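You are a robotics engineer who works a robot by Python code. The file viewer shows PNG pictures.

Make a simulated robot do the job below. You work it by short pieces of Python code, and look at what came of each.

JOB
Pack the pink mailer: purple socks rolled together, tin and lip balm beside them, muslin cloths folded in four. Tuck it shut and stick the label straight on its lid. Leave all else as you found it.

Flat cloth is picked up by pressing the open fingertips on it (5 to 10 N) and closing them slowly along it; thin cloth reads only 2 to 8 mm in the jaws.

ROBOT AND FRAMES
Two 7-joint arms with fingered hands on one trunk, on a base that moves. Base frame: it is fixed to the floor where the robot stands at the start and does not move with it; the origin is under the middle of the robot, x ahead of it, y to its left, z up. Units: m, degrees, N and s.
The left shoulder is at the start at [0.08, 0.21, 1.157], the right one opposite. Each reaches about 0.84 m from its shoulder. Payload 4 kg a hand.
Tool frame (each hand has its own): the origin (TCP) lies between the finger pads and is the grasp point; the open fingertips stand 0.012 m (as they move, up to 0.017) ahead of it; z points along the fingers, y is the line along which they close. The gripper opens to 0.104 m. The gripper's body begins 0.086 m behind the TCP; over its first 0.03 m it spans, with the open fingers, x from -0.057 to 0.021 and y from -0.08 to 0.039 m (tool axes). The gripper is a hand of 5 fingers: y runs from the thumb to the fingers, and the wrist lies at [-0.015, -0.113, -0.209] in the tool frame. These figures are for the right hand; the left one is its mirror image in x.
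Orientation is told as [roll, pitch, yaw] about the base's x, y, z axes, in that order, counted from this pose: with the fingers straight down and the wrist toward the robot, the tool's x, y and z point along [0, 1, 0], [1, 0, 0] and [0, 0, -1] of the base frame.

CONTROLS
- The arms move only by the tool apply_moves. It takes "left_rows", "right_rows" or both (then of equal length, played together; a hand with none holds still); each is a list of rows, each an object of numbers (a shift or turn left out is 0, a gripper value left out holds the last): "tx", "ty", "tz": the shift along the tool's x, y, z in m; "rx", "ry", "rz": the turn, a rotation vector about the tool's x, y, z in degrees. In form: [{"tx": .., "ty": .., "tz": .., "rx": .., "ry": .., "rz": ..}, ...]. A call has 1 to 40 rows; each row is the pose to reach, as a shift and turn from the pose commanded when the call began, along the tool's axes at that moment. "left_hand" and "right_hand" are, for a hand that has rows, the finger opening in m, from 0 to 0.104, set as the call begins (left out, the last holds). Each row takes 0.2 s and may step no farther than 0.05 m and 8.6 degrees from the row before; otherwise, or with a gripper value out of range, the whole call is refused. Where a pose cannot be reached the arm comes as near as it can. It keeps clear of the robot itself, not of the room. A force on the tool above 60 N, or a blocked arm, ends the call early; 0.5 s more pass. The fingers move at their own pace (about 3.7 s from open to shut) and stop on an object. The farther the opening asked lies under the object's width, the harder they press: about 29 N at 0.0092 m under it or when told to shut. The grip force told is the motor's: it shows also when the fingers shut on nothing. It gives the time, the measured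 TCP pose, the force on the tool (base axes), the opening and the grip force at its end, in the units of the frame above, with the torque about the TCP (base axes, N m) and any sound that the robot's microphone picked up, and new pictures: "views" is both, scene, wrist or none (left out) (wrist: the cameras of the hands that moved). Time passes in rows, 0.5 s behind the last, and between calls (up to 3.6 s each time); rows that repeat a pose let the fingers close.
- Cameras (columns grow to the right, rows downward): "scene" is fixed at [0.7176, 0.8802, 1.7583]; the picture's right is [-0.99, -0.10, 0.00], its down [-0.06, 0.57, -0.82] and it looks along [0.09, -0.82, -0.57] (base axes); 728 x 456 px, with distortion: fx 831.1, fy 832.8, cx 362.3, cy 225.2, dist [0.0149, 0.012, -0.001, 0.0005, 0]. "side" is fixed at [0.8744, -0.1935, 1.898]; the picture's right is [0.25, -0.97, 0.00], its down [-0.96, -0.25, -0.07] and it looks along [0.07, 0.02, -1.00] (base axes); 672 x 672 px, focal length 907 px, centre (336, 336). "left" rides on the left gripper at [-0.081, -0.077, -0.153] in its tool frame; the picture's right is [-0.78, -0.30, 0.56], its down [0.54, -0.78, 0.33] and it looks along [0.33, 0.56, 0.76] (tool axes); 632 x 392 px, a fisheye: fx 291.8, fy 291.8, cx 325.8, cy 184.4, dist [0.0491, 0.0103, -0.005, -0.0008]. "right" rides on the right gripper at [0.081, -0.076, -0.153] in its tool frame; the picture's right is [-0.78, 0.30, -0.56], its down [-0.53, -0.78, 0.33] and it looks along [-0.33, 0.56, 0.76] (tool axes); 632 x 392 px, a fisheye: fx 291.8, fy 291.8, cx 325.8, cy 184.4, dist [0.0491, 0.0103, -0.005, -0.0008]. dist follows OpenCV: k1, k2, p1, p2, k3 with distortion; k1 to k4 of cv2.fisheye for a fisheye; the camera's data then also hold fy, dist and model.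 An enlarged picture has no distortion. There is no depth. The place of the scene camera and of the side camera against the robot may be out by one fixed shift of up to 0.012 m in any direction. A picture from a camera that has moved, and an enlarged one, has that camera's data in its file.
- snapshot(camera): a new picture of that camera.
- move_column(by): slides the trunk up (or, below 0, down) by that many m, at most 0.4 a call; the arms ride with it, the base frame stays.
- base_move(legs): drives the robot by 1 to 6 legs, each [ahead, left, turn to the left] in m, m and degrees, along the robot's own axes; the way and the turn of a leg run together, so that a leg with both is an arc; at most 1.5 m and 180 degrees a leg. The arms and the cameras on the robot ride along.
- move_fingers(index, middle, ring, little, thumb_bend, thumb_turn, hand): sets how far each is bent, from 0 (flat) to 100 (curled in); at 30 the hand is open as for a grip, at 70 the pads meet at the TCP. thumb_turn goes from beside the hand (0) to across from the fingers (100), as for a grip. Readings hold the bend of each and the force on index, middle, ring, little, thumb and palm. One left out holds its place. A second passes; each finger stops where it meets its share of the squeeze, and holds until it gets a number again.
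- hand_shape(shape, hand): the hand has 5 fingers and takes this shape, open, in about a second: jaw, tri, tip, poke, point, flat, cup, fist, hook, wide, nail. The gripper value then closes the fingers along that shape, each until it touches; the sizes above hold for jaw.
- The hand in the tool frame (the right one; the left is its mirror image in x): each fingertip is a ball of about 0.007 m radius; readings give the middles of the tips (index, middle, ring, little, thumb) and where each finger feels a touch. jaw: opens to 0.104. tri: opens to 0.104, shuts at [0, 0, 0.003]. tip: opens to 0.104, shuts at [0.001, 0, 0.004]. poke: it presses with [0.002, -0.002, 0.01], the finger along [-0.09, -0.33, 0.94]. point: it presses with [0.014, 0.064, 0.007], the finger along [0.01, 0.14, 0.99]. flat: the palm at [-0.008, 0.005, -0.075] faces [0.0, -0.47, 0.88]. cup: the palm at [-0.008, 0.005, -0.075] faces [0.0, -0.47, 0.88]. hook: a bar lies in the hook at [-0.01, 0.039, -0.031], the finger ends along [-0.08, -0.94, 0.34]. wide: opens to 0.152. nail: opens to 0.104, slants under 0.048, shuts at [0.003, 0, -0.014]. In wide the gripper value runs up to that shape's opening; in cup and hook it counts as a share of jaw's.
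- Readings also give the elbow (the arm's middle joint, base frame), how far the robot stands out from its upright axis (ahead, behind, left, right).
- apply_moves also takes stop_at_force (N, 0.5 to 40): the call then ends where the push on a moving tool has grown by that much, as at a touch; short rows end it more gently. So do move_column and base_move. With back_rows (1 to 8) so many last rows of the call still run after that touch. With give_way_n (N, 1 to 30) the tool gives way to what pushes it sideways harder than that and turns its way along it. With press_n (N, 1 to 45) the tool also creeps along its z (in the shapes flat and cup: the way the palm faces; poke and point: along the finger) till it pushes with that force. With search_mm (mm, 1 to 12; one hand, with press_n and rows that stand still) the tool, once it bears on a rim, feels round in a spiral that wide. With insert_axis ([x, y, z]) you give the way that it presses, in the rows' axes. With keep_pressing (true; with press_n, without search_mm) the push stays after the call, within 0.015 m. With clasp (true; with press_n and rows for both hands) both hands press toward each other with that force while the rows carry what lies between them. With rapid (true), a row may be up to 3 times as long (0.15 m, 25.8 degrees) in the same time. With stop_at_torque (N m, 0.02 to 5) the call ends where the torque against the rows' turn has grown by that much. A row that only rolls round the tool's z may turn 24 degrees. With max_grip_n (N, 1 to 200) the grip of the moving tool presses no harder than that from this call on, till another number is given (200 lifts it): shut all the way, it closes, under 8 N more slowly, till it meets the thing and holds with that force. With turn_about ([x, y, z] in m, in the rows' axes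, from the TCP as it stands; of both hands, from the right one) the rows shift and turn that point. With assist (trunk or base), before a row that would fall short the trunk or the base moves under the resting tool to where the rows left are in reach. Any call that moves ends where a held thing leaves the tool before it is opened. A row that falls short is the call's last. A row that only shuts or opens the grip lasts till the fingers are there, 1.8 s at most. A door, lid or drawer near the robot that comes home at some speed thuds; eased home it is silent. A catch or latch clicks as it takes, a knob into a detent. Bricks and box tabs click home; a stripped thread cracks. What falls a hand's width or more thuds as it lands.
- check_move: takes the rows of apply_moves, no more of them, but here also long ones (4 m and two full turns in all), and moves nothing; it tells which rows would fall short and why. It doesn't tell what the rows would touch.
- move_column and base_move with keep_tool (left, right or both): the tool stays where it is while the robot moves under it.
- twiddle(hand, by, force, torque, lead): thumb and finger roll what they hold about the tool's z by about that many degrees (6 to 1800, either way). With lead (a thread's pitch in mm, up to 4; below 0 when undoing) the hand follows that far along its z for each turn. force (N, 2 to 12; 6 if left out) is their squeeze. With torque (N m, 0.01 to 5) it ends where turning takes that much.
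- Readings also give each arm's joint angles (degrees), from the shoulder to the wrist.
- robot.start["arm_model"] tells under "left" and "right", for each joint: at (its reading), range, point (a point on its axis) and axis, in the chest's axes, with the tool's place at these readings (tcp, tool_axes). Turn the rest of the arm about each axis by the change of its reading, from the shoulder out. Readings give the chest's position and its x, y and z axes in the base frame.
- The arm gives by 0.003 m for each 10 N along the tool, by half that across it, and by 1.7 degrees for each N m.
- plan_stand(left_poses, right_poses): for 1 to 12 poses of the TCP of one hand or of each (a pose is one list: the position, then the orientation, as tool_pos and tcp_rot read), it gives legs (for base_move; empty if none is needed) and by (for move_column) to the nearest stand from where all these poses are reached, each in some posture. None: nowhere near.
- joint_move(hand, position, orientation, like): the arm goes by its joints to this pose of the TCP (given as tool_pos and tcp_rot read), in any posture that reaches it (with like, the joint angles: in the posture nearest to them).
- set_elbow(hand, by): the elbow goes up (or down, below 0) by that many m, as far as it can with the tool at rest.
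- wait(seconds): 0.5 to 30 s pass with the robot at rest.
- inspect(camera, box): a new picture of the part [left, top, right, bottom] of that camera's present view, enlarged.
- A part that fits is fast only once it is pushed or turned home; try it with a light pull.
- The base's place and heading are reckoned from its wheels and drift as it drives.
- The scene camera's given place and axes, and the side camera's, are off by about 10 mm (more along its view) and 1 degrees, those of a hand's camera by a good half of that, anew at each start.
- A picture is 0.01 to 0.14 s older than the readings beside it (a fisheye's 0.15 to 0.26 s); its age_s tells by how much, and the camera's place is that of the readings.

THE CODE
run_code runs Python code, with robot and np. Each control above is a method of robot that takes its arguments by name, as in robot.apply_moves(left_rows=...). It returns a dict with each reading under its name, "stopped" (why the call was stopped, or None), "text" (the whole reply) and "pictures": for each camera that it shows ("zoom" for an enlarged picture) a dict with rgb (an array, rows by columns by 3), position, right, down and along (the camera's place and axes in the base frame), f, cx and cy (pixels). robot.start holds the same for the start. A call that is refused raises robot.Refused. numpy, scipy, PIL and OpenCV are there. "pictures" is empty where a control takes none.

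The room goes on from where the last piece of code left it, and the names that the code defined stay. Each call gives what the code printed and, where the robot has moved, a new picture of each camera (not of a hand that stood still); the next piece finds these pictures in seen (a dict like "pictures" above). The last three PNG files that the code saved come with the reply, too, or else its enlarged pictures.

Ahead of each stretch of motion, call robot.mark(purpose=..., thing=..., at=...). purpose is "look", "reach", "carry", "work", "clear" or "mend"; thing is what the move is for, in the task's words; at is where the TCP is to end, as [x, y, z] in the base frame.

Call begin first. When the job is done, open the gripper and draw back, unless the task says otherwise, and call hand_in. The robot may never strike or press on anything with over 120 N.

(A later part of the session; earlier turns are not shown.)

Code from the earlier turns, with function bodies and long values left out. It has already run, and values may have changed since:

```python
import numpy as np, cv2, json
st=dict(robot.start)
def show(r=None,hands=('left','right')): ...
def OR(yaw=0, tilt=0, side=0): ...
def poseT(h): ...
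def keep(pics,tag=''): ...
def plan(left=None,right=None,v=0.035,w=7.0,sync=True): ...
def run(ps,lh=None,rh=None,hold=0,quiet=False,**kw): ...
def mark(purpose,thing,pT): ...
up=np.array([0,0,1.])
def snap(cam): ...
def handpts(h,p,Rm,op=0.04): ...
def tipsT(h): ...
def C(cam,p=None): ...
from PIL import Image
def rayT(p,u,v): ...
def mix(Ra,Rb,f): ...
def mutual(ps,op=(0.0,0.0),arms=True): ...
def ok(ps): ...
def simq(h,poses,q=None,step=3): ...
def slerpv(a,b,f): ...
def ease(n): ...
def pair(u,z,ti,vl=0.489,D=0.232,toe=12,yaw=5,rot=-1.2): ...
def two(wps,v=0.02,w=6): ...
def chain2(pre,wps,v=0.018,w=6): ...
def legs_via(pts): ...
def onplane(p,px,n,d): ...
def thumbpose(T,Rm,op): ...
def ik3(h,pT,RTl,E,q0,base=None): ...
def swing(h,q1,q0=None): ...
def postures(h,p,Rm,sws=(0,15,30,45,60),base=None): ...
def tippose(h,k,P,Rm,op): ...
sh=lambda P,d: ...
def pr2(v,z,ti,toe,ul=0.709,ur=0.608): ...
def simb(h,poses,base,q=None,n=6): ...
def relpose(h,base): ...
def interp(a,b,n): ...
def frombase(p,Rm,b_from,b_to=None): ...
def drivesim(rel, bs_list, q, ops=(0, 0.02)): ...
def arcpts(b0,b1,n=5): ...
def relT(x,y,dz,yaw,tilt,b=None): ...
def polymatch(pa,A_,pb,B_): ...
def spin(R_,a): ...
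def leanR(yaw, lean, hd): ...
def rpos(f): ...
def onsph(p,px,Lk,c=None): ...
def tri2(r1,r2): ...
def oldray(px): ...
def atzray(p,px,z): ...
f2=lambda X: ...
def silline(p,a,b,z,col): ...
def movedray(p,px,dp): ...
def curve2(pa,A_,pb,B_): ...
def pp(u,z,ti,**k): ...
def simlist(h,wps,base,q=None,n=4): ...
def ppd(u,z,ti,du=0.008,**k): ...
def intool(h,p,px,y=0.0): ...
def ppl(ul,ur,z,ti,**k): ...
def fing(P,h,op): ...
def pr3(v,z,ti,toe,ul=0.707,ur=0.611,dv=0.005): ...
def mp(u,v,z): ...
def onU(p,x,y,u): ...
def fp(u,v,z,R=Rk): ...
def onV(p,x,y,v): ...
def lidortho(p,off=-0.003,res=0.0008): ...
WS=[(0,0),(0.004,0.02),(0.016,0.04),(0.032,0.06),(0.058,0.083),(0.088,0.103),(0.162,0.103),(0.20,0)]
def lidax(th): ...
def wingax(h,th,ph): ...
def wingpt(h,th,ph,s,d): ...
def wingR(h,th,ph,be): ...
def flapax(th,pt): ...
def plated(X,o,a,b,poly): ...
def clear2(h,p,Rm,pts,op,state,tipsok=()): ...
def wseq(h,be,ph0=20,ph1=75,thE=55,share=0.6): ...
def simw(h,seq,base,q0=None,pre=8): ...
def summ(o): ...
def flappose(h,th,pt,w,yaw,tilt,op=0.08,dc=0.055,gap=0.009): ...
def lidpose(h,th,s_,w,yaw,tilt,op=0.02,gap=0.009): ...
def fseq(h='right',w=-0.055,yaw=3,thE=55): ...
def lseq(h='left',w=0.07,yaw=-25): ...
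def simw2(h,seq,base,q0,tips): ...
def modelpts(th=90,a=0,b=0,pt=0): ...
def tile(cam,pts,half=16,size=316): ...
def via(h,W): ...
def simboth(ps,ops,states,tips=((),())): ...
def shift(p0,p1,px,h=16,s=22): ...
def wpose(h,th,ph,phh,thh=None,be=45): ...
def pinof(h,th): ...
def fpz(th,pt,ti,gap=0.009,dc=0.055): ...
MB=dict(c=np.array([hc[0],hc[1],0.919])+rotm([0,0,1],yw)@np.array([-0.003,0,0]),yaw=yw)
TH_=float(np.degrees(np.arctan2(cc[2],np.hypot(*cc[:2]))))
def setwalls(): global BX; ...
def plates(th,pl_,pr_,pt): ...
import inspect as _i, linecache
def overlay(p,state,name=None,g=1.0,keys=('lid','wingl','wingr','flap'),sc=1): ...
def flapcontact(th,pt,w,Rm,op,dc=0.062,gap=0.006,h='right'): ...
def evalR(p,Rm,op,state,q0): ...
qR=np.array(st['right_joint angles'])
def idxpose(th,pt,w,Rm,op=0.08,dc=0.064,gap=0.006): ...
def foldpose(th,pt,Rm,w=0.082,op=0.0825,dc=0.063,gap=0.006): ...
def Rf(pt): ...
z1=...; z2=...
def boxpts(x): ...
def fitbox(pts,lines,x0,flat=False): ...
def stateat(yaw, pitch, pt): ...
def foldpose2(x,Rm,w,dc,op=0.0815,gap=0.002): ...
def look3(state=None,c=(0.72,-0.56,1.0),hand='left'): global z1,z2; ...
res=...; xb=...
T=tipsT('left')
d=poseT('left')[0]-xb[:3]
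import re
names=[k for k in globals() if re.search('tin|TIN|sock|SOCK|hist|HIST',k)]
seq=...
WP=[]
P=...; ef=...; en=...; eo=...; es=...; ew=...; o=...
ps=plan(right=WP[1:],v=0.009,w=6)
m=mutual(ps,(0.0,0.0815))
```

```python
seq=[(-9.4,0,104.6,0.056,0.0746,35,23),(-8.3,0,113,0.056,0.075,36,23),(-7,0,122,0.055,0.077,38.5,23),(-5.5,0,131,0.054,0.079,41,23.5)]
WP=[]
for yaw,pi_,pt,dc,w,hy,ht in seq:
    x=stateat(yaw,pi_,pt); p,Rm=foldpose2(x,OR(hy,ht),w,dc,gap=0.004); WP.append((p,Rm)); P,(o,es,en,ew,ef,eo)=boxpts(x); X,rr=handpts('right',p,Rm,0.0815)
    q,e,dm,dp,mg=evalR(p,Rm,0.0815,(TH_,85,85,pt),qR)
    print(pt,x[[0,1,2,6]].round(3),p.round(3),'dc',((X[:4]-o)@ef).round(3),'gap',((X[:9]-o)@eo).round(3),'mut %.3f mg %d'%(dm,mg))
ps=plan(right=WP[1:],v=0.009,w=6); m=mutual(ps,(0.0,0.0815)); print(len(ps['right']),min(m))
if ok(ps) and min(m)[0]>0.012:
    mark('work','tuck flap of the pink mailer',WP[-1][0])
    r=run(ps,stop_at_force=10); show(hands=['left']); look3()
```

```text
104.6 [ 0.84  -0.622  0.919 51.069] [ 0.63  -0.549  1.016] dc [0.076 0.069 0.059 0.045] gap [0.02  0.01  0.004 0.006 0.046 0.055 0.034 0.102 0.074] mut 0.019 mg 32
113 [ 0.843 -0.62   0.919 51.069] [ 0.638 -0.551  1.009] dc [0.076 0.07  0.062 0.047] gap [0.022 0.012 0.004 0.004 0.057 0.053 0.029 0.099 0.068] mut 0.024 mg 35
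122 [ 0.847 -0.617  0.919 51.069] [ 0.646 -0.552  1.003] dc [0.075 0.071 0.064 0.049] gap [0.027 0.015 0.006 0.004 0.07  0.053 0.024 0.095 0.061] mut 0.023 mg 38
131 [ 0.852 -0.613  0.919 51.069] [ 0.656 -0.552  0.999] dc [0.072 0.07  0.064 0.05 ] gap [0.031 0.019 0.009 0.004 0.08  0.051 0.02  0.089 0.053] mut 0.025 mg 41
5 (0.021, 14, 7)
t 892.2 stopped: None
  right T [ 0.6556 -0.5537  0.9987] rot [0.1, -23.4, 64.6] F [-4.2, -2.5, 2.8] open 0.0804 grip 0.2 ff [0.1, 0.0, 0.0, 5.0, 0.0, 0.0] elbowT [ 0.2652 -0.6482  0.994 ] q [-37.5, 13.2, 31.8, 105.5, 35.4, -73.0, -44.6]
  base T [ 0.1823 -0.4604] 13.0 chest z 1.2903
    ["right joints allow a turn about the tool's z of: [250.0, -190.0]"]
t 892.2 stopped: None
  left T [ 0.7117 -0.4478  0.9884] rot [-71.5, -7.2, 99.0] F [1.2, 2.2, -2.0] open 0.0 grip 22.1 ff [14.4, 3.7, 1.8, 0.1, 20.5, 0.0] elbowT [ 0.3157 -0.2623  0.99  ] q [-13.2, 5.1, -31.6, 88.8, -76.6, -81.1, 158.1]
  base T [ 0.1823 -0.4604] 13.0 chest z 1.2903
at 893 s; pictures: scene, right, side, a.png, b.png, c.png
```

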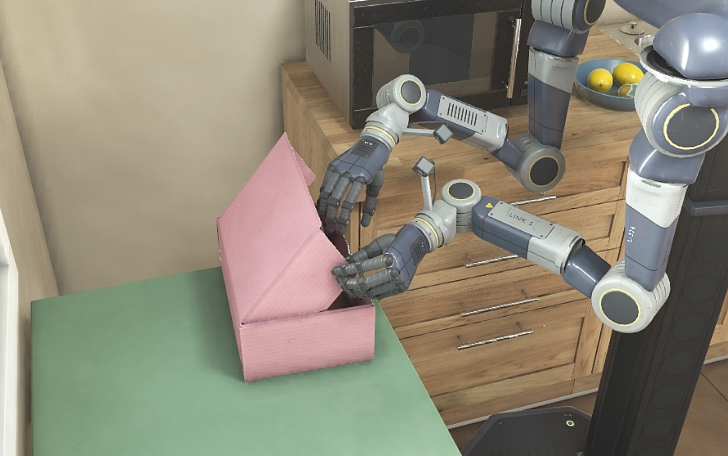

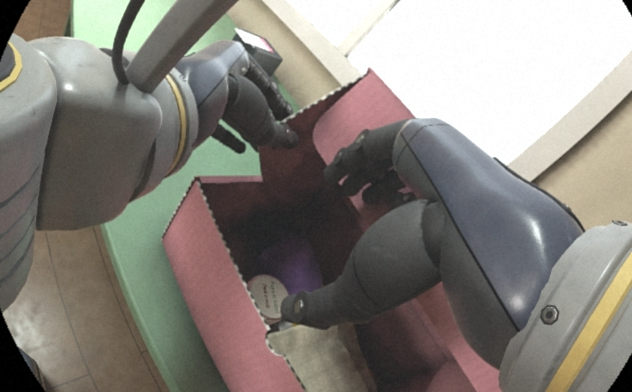

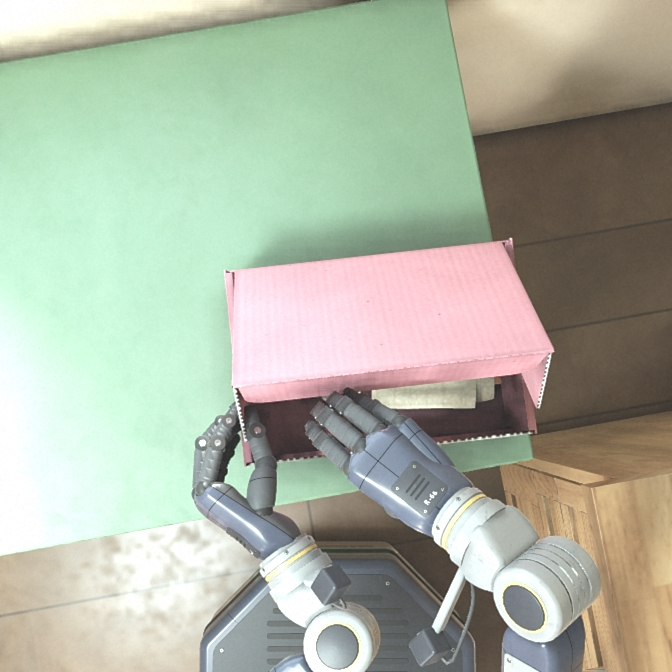

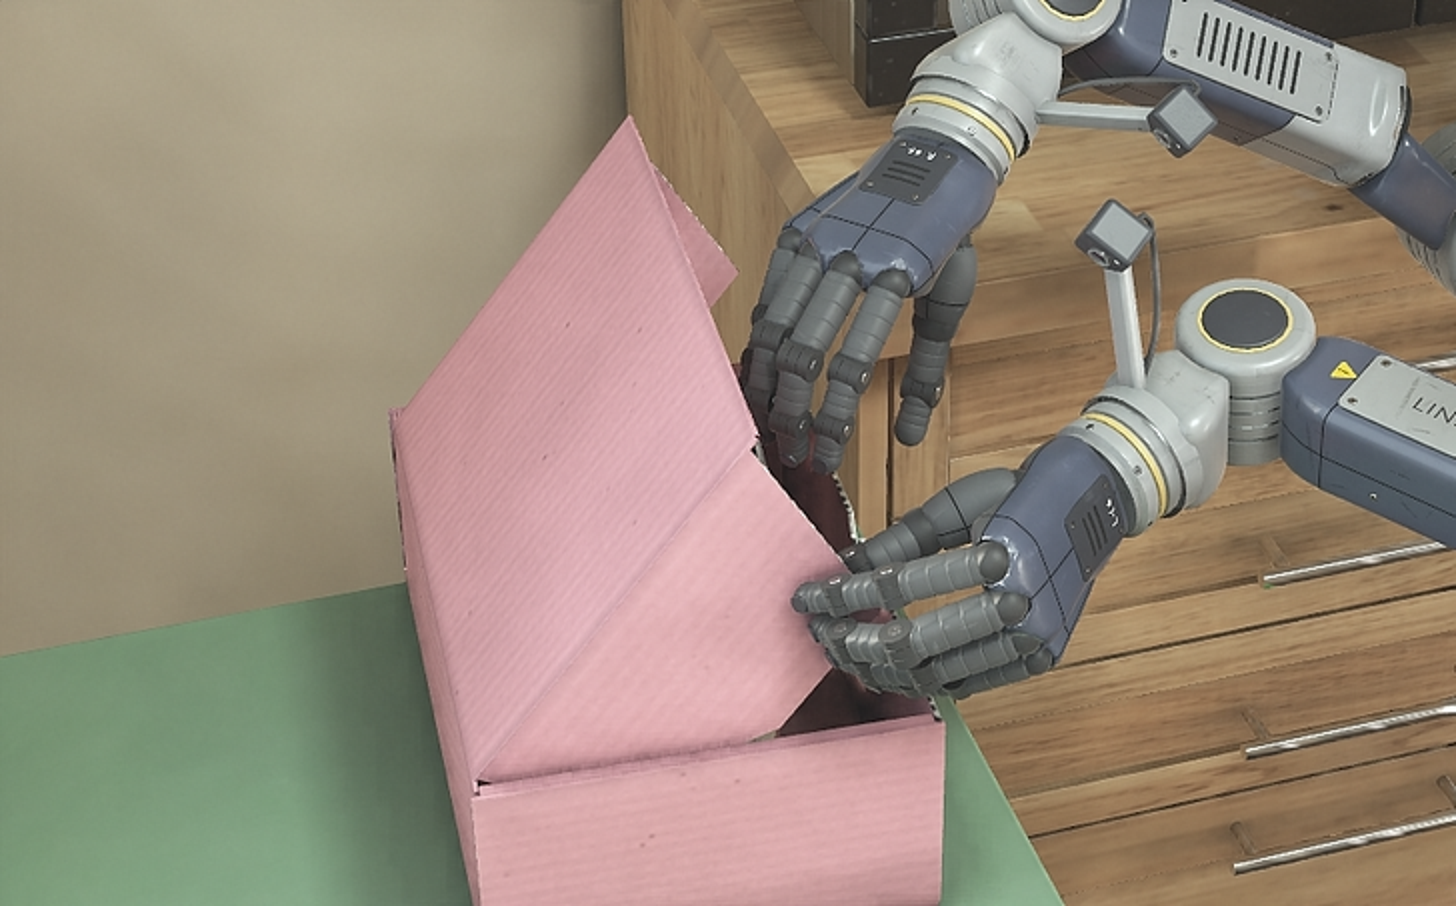

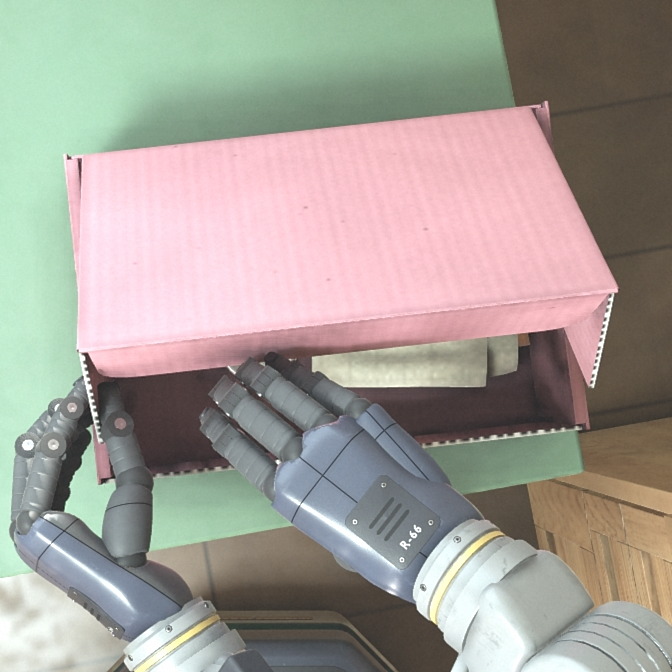

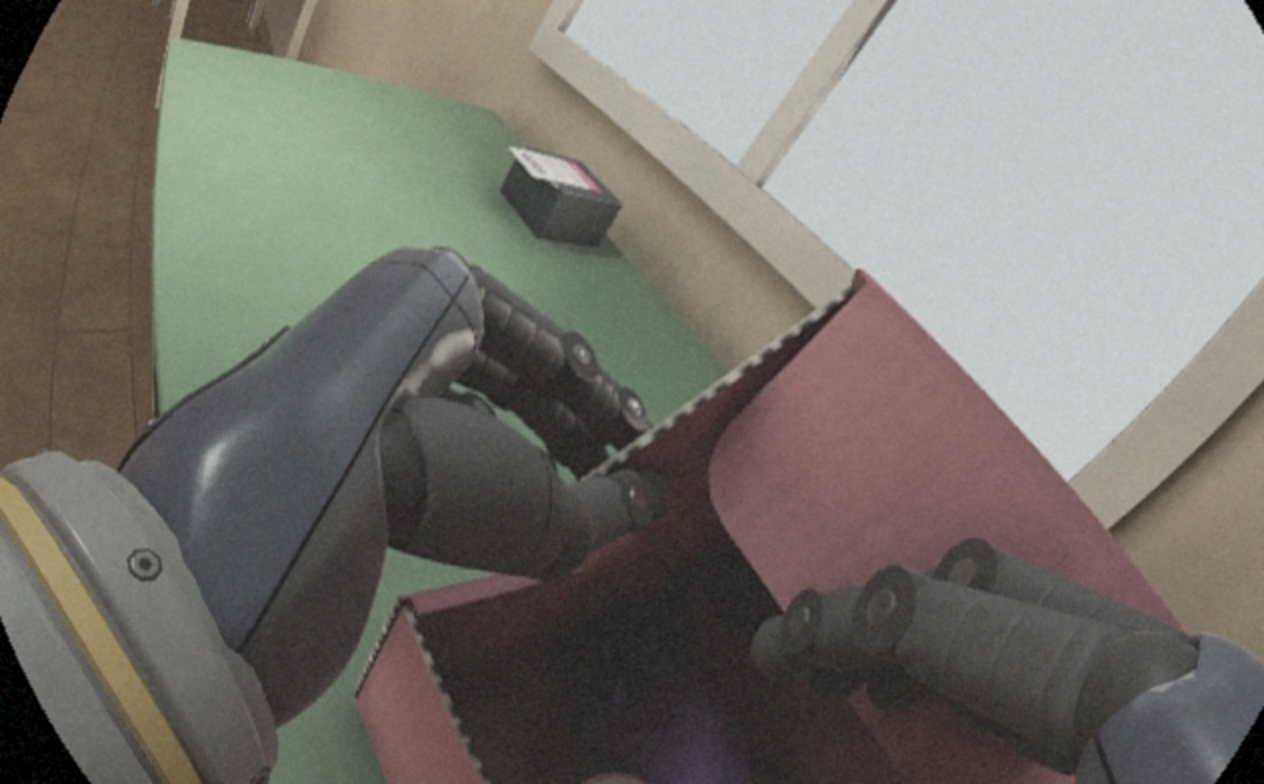

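```python
xb,res=fitbox([(z1,'CR',(630,116),2),(z1,'CL',(755,440),2),(z1,'BR',(389,411),2),(z1,'BL',(473,798),2),(z1,'FL',(944,724),2),(z2,'BL',(64,155),1),(z2,'BR',(548,102),1),(z2,'CR',(618,290),1),(z2,'CL',(78,350),1),(z2,'FR',(590,429),1),(z2,'FL',(98,483),1)],
   [(z2,('TL','TR'),(130,376),1),(z2,('TL','TR'),(550,329),1),(z2,('TL','TR'),(330,354),1)],np.r_[0.85,-0.61,0.919,-4,0,0,51,128])
print(xb.round(4),res.round(1)); P,(o,es,en,ew,ef,eo)=boxpts(xb)
for k in('fl','fr','bl','br'): print(k,P[k].round(4))
T=tipsT('right'); print(np.c_[(T-o)@ef,(T-o)@eo,(T-o)@ew].round(4))
T=tipsT('left'); print(np.c_[(T-o)@ef,(T-o)@eo,(T-o)@ew].round(4))
d=poseT('left')[0]-xb[:3]; print('pinch s,d,w',d@es,d@en,d@ew); print(st['right_touch'])
```

```text
[  0.8542  -0.6123   0.9182  -4.6207  -0.       0.1736  51.7361 129.8189] [-0.6  0.5  0.  -0.7  0.5 -1.9  0.3  0.2 -0.9 -1.   0.5  0.1  0.1  0.5
 -1.1  0.3 -0.3  0.2 -0.6 -1.1  0.4  0.2 -0.  -0.2  0.2 -1.3]
fl [ 0.6587 -0.4376  0.7996]
fr [ 0.6332 -0.7526  0.7987]
bl [ 0.87   -0.4547  0.7996]
br [ 0.8445 -0.7697  0.7987]
[[0.0746 0.0329 0.0785]
 [0.0737 0.0208 0.0672]
 [0.0673 0.0107 0.0544]
 [0.0534 0.0085 0.0402]
 [0.1231 0.0809 0.0121]]
[[0.089  0.0027 0.1546]
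 [0.1064 0.0062 0.1561]
 [0.1234 0.0101 0.1557]
 [0.138  0.0221 0.1635]
 [0.0963 0.0053 0.1435]]
pinch s,d,w 0.15099594122993107 0.07877131362453386 0.15275088804678605
[None, None, None, [-0.0453, 0.0529, -0.0107], None]
at 893 s; pictures: none, as the robot has not moved
```

```python
MB['c']=np.r_[xb[:2],0.919]; MB['yaw']=xb[3]; TH_=xb[6]-0.2; setwalls()
o,ef,eo,ew=flapax(TH_,110); es,en,_=lidax(TH_); eu=np.cross(ew,up); print(o,tipsT('right')[1])
op=0.085
def mid(du,dz,w,yaw,tilt): return tippose('right',1,o+eu*du+up*dz+ew*w,OR(yaw,tilt),op)
W=[mid(-0.052,-0.058,0.052,36,23),mid(-0.062,-0.025,0.035,30,23),mid(-0.045,0.018,0.012,22,22),mid(-0.005,0.03,-0.008,12,21),mid(0.03,0.0,-0.018,5,20),lidpose('right',TH_,0.162,-0.02,2,20,op,gap=0.008)]
ps=plan(right=W,v=0.022,w=6); m=mutual(ps,(0.0,op)); print(len(ps['right']),[x[0] for x in m])
for pt in (102,110,125):
    print(pt,[clear2('right',p,Rm,None,op,(TH_,85,85,pt))[:3] for p,Rm in ps['right']])
simboth(ps,(0,op),(TH_,85,85,110)); print(ok(ps))
```

```text
[ 0.7259 -0.6019  1.0811] [ 0.6964 -0.5325  1.013 ]
12 [0.026, 0.033, 0.036, 0.046, 0.063, 0.072, 0.077, 0.068, 0.052, 0.038, 0.018, 0.009]
102 [(-0.006, 'flap', 0), (-0.008, 'flap', 2), (0.009, 'flap', 2), (0.021, 'flap', 2), (0.028, 'flap', 2), (0.032, 'flap', 2), (0.023, 'lid', 1), (0.018, 'lid', 1), (0.007, 'flap', 0), (0.011, 'lid', 0), (0.002, 'lid', 0), (-0.004, 'lid', 0)]
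110 [(-0.008, 'flap', 1), (0.001, 'flap', 2), (0.017, 'flap', 2), (0.027, 'flap', 2), (0.031, 'flap', 2), (0.033, 'flap', 2), (0.023, 'lid', 1), (0.018, 'lid', 1), (0.007, 'flap', 0), (0.011, 'lid', 0), (0.002, 'lid', 0), (-0.004, 'lid', 0)]
125 [(-0.0, 'flap', 3), (0.016, 'flap', 3), (0.029, 'flap', 3), (0.035, 'flap', 2), (0.034, 'flap', 2), (0.033, 'flap', 2), (0.023, 'lid', 1), (0.018, 'lid', 1), (0.007, 'flap', 0), (0.011, 'lid', 0), (0.002, 'lid', 0), (-0.004, 'lid', 0)]
right min clear ((-0.008, 'flap', 1), 0) margin 24 q6 -84 -68 end q [-43.  22.  29. 107.  -8. -68.  -4.]
True
at 893 s; pictures: scene, side
```

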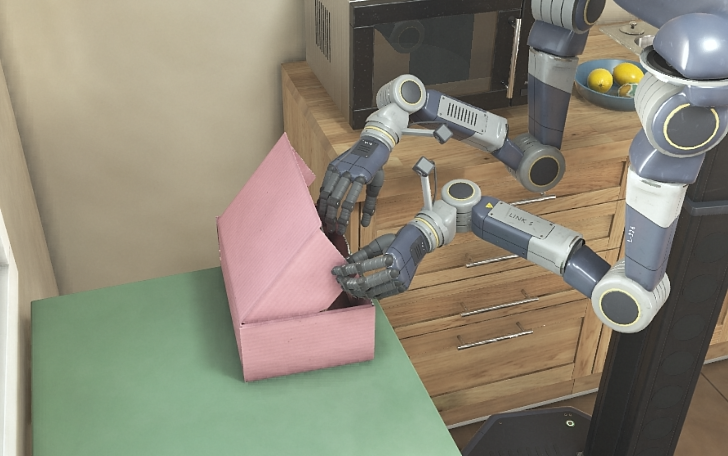

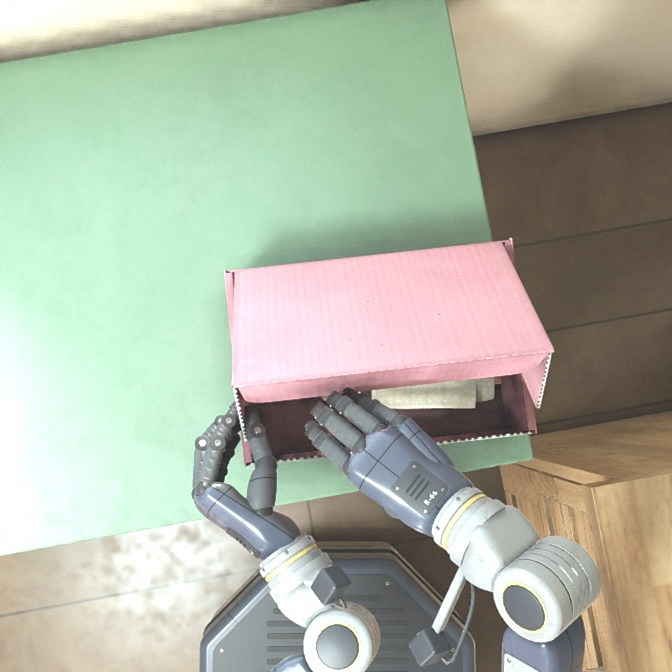

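```python
W=[mid(-0.052,-0.058,0.052,36,23),mid(-0.062,-0.025,0.035,30,23),mid(-0.045,0.018,0.008,22,22),mid(-0.005,0.03,-0.015,13,21),mid(0.03,0.002,-0.028,7,19),lidpose('right',TH_,0.162,-0.032,4,18,op,gap=0.010)]
ps=plan(right=W,v=0.022,w=6); m=mutual(ps,(0.0,op)); print(len(ps['right']),min(m))
if ok(ps) and min(m)[0]>0.014:
    mark('reach','lid of the pink mailer',W[-1][0])
    r=run(ps,rh=op); show(hands=['left']); look3()
```

```text
12 (0.025, 14, 14)
t 895.4 stopped: None
  right T [ 0.7116 -0.6295  1.0393] rot [0.1, -17.4, 27.9] F [-0.5, 1.6, 2.5] open 0.0834 grip 0.1 ff [0.1, 0.0, 0.1, 0.1, 1.4, 0.1] elbowT [ 0.3149 -0.6178  1.011 ] q [-40.3, 24.8, 30.8, 106.2, -5.1, -73.2, -10.2]
  base T [ 0.1823 -0.4604] 13.0 chest z 1.2899
    ["right joints allow a turn about the tool's z of: [190.0, -210.0]"]
t 895.4 stopped: None
  left T [ 0.7105 -0.4477  0.9882] rot [-71.5, -7.1, 98.9] F [-2.0, 1.1, -1.3] open 0.0 grip 20.1 ff [10.0, 2.9, 2.3, 0.1, 16.3, 0.1] elbowT [ 0.3147 -0.2619  0.99  ] q [-13.3, 4.9, -31.7, 89.1, -76.7, -81.2, 158.0]
  base T [ 0.1823 -0.4604] 13.0 chest z 1.2899
at 895 s; pictures: scene, right, side, a.png, b.png, c.png
```

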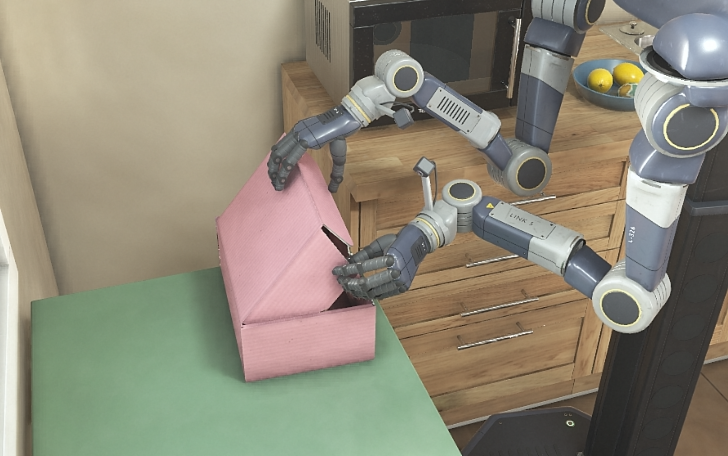

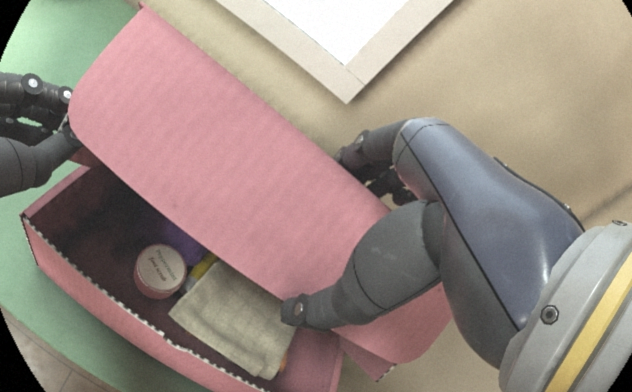

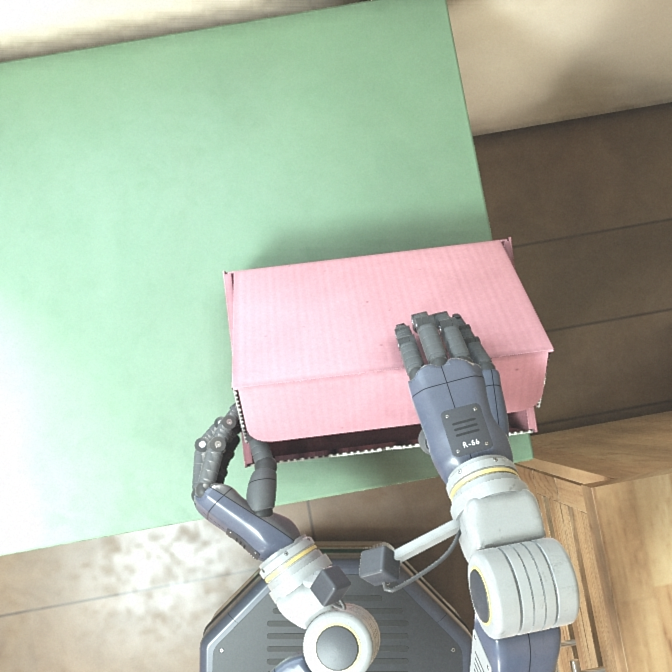

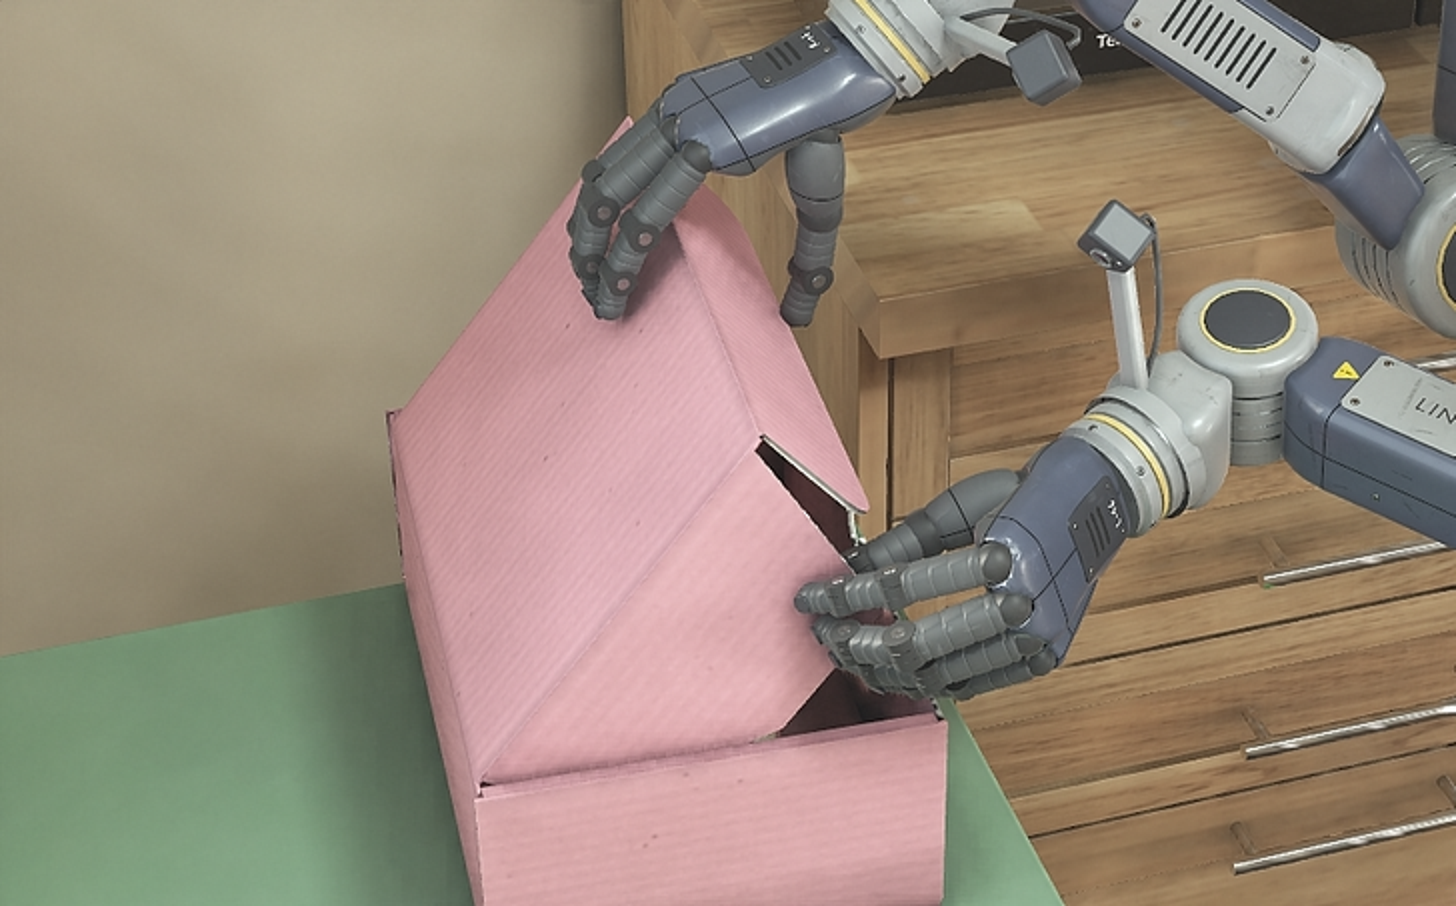

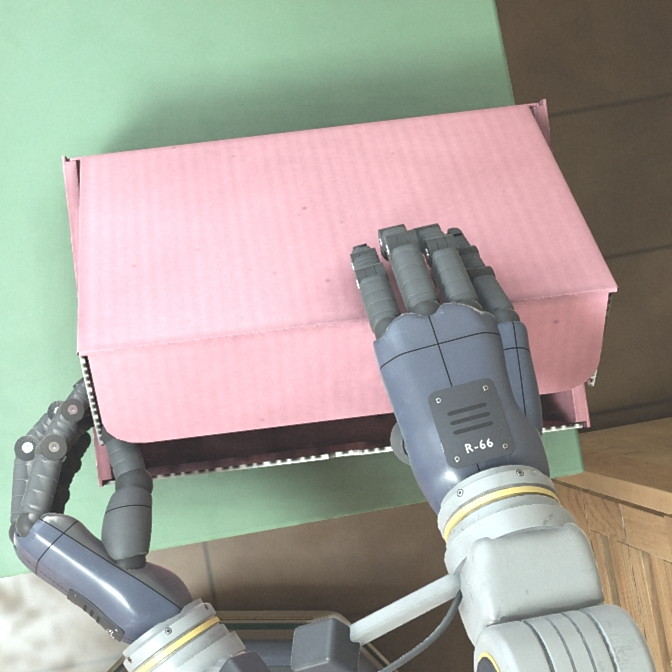

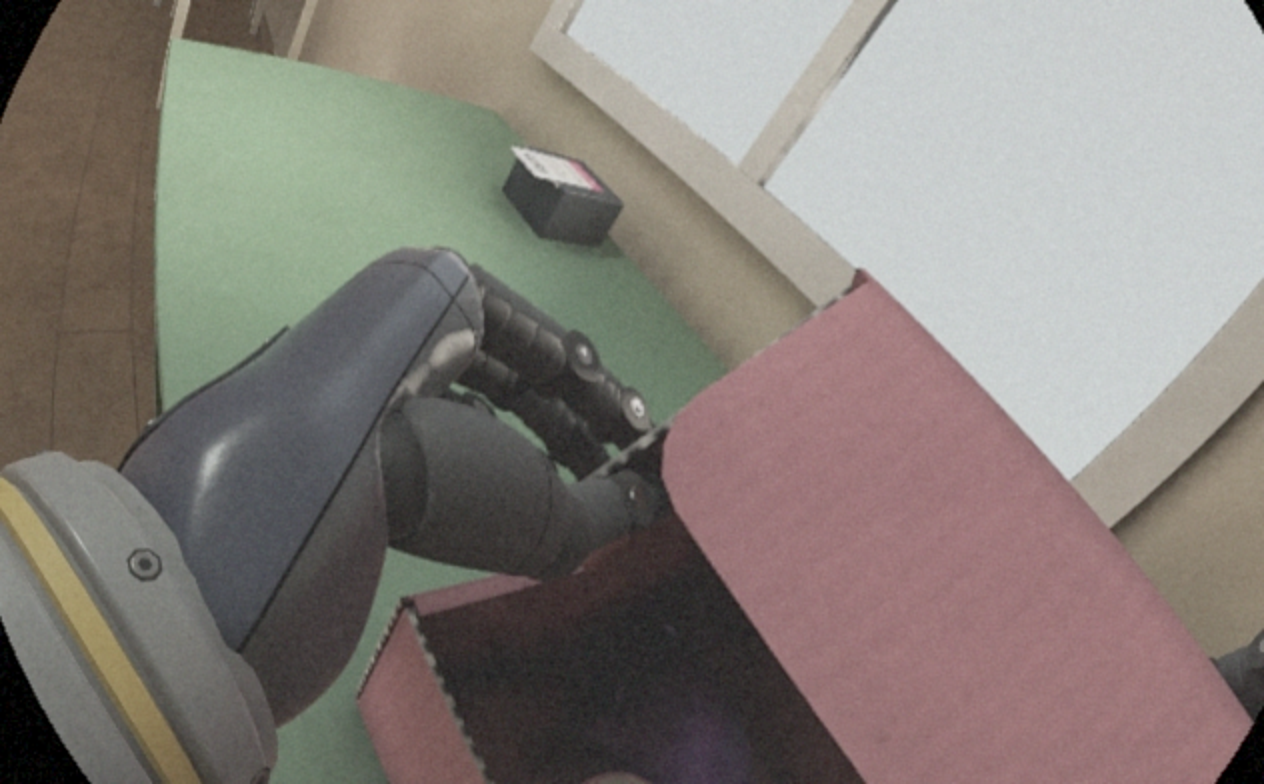

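```python
xb,res=fitbox([(z1,'CR',(629,117),2),(z1,'CL',(758,441),2),(z1,'BR',(387,412),2),(z1,'BL',(475,799),2),(z1,'FL',(947,724),2),(z2,'BL',(63,156),1),(z2,'BR',(546,100),1),(z2,'CR',(617,290),1),(z2,'CL',(78,353),1),(z2,'FR',(589,427),1),(z2,'FL',(99,485),1)],
   [(z1,('cl','TL'),(835,493),2),(z1,('TL','TR'),(850,458),2),(z2,('TL','TR'),(150,442),1),(z2,('TL','TR'),(380,415),1),(z2,('TL','TR'),(560,392),1)],np.r_[0.85,-0.61,0.919,-4,0,0,51,100])
print(xb.round(4),res.round(1)); P,(o,es,en,ew,ef,eo)=boxpts(xb)
T=tipsT('right'); print('flap',np.c_[(T-o)@ef,(T-o)@eo,(T-o)@ew].round(4)); print('lid',np.c_[(T-xb[:3])@es,-(T-xb[:3])@en].round(4))
print(st['right_touch'],st['right_bend']); print(WS)
zz=snap('right'); Image.fromarray(zz['rgb'][230:392,200:460]).resize((1300,810),Image.BICUBIC).save('a.png')
```

```text
[ 0.8544 -0.6112  0.9181 -4.2466 -0.      0.1658 51.4839 98.2531] [-0.4  0.7  0.4 -0.6  0.5 -1.6  0.5  0.5 -1.5 -1.3 -0.1  0.7  0.1  1.
 -1.  -0.2 -0.4  0.2  0.5 -0.9 -0.1 -0.4  0.5  0.5  0.3  0.6 -1.  -1.4]
flap [[-0.003  -0.0459 -0.0159]
 [-0.0039 -0.0477 -0.0331]
 [-0.0089 -0.0469 -0.0494]
 [-0.0176 -0.0337 -0.0647]
 [ 0.0824  0.0024 -0.0345]]
lid [[ 0.162   0.0096]
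 [ 0.1604  0.0107]
 [ 0.1619  0.0155]
 [ 0.1762  0.0223]
 [ 0.1975 -0.0819]]
[None, None, None, None, [-0.0015, -0.0474, 0.008]] [37.0, 37.0, 37.0, 37.0, 39.0, 99.0]
[(0, 0), (0.004, 0.02), (0.016, 0.04), (0.032, 0.06), (0.058, 0.083), (0.088, 0.103), (0.162, 0.103), (0.2, 0)]
at 895 s; pictures: a.png
```

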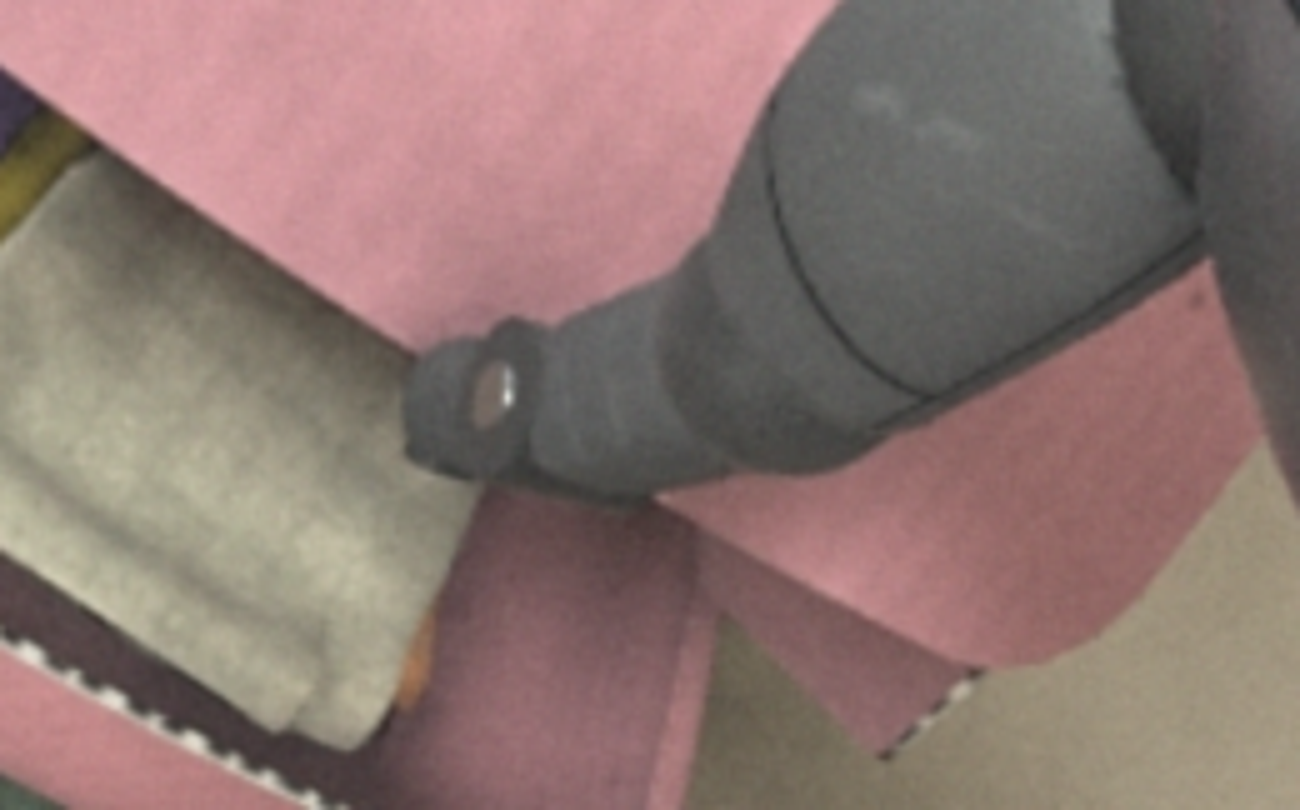

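```python
MB['c']=np.r_[xb[:2],0.919]; MB['yaw']=xb[3]; TH_=xb[6]-0.2; setwalls()
def ridge(th,pt,dc,sf,w,gf=0.005,gt=0.006,dyaw=0):
    o,ef,eo,ew=flapax(th,pt); es,en,_=lidax(th)
    F=MB['c']+es*sf-en*gf+ew*w; Tm=o+ef*dc+eo*gt+ew*w; d=F-Tm; sep=np.linalg.norm(d)
    tilt=np.degrees(np.arcsin(d[2]/sep)); Rm=OR(MB['yaw']+dyaw,tilt); op_=sep-0.0145
    return (F+Tm)/2-Rm[:,2]*0.0035,Rm,op_,tilt
p,Rm,opR,tilt=ridge(TH_,113,0.049,0.162,-0.028,dyaw=3); print(p,opR,tilt,poseT('right')[0])
ps={'right':interp(poseT('right'),(p,Rm),6)}
# follow the fingers' closing so that the fingertips stay on the lid
op0=st['right_opening']; o,ef,eo,ew=flapax(TH_,100); es,en,_=lidax(TH_)
for i,(p_,R_) in enumerate(ps['right']):
    op_=max(opR,op0-0.007-0.0056*(i+1)); X,_r=handpts('right',p_,R_,op_); d=X[4]-o
    print(i,round(op_,4),'finger gap',(-(X[:3]-MB['c'])@en).round(4),'s',((X[1]-MB['c'])@es).round(4),'thumb r',np.hypot(d@es,d@en).round(4),'pt',(np.degrees(np.arctan2(d@en,d@es))+np.degrees(0.006/np.hypot(d@es,d@en))).round(1))
m=mutual(ps,(0.0,opR)); print(min(m),ok(ps)); simboth(ps,(0,opR),(TH_,85,85,113),tips=((),('lid','flap')))
```

```text
[ 0.7246 -0.6297  1.0478] 0.04661824269502241 7.826503748784055 [ 0.7116 -0.6295  1.0393]
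0 0.0708 finger gap [0.0044 0.006  0.0092] s 0.161 thumb r 0.0732 pt 103.8
1 0.0652 finger gap [0.0039 0.0054 0.0085] s 0.1609 thumb r 0.0679 pt 105.1
2 0.0596 finger gap [0.0036 0.0048 0.0078] s 0.161 thumb r 0.0626 pt 106.7
3 0.054 finger gap [0.0032 0.0043 0.0072] s 0.1613 thumb r 0.0574 pt 108.8
4 0.0484 finger gap [0.0029 0.0038 0.0066] s 0.1617 thumb r 0.0524 pt 111.5
5 0.0466 finger gap [0.0043 0.0049 0.0077] s 0.1614 thumb r 0.0488 pt 112.9
(0.026, 44, 27) True
right min clear ((0.005, 'lid', 5), 0) margin 31 q6 -83 -75 end q [-38.  36.  29.  98. -15. -84.  -7.]
at 895 s; pictures: scene, side
```

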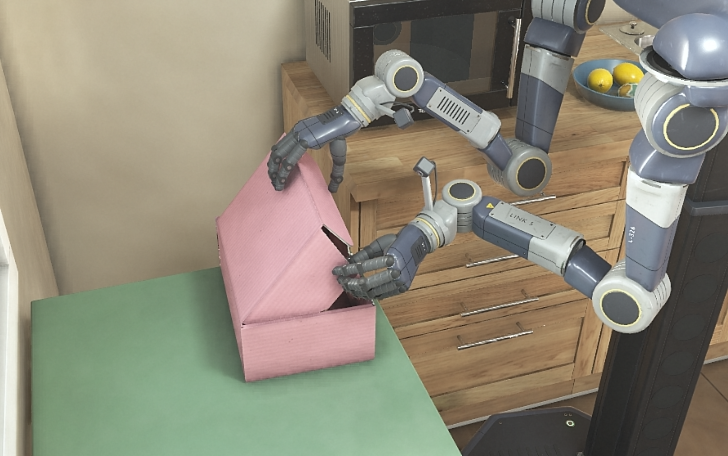

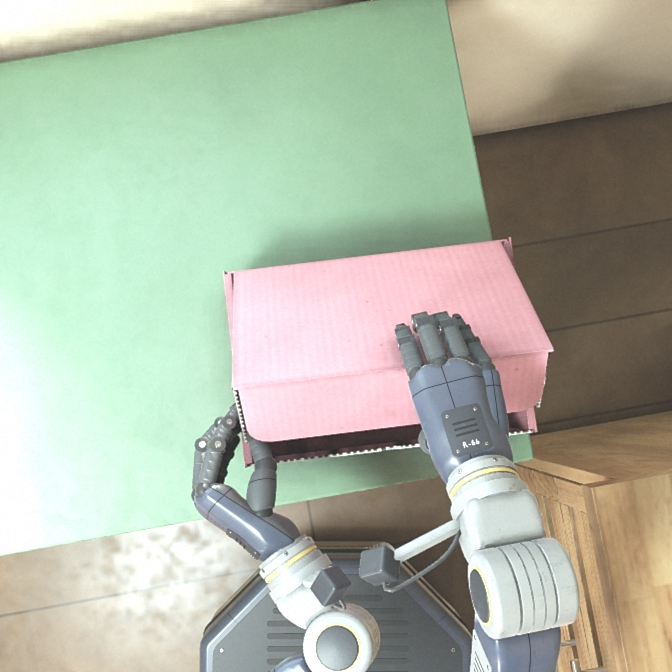

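```python
mark('work','tuck flap of the pink mailer',p)
r=run(ps,rh=round(opR,4),hold=1,max_grip_n=15); show(hands=['left']); print(st['right_touch'],st['right_bend'],st['right_fingertips']); look3()
```

```text
t 897.3 stopped: None
  right T [ 0.7246 -0.63    1.0475] rot [-0.3, -7.8, 22.8] F [-2.3, -2.9, -0.3] open 0.0559 grip 4.9 ff [1.4, 0.4, 0.1, 0.1, 3.1, 0.0] elbowT [ 0.3639 -0.5914  1.039 ] q [-40.0, 36.8, 30.4, 98.0, -16.3, -84.1, -7.6]
  base T [ 0.1823 -0.4604] 13.0 chest z 1.2895
    ["right joints allow a turn about the tool's z of: [170.0, -190.0]"]
t 897.3 stopped: None
  left T [ 0.7107 -0.4477  0.9884] rot [-71.4, -7.3, 98.9] F [-1.1, 1.3, 0.1] open 0.0 grip 22.0 ff [13.0, 3.9, 2.4, 0.1, 19.8, 0.0] elbowT [ 0.3147 -0.2619  0.989 ] q [-13.3, 4.9, -31.7, 89.2, -76.7, -81.2, 157.9]
  base T [ 0.1823 -0.4604] 13.0 chest z 1.2895
[[0.006, 0.0277, 0.0068], [-0.0109, 0.0278, 0.0079], None, None, [-0.0003, -0.0342, 0.008]] [50.0, 50.0, 49.0, 53.0, 47.0, 100.0] [[0.0055, 0.0328, 0.0043], [-0.0116, 0.0332, 0.0038], [-0.0287, 0.0332, 0.0006], [-0.0421, 0.0317, -0.0117], [0.0, -0.0386, 0.0027]]
at 897 s; pictures: scene, right, side, a.png, b.png, c.png
```

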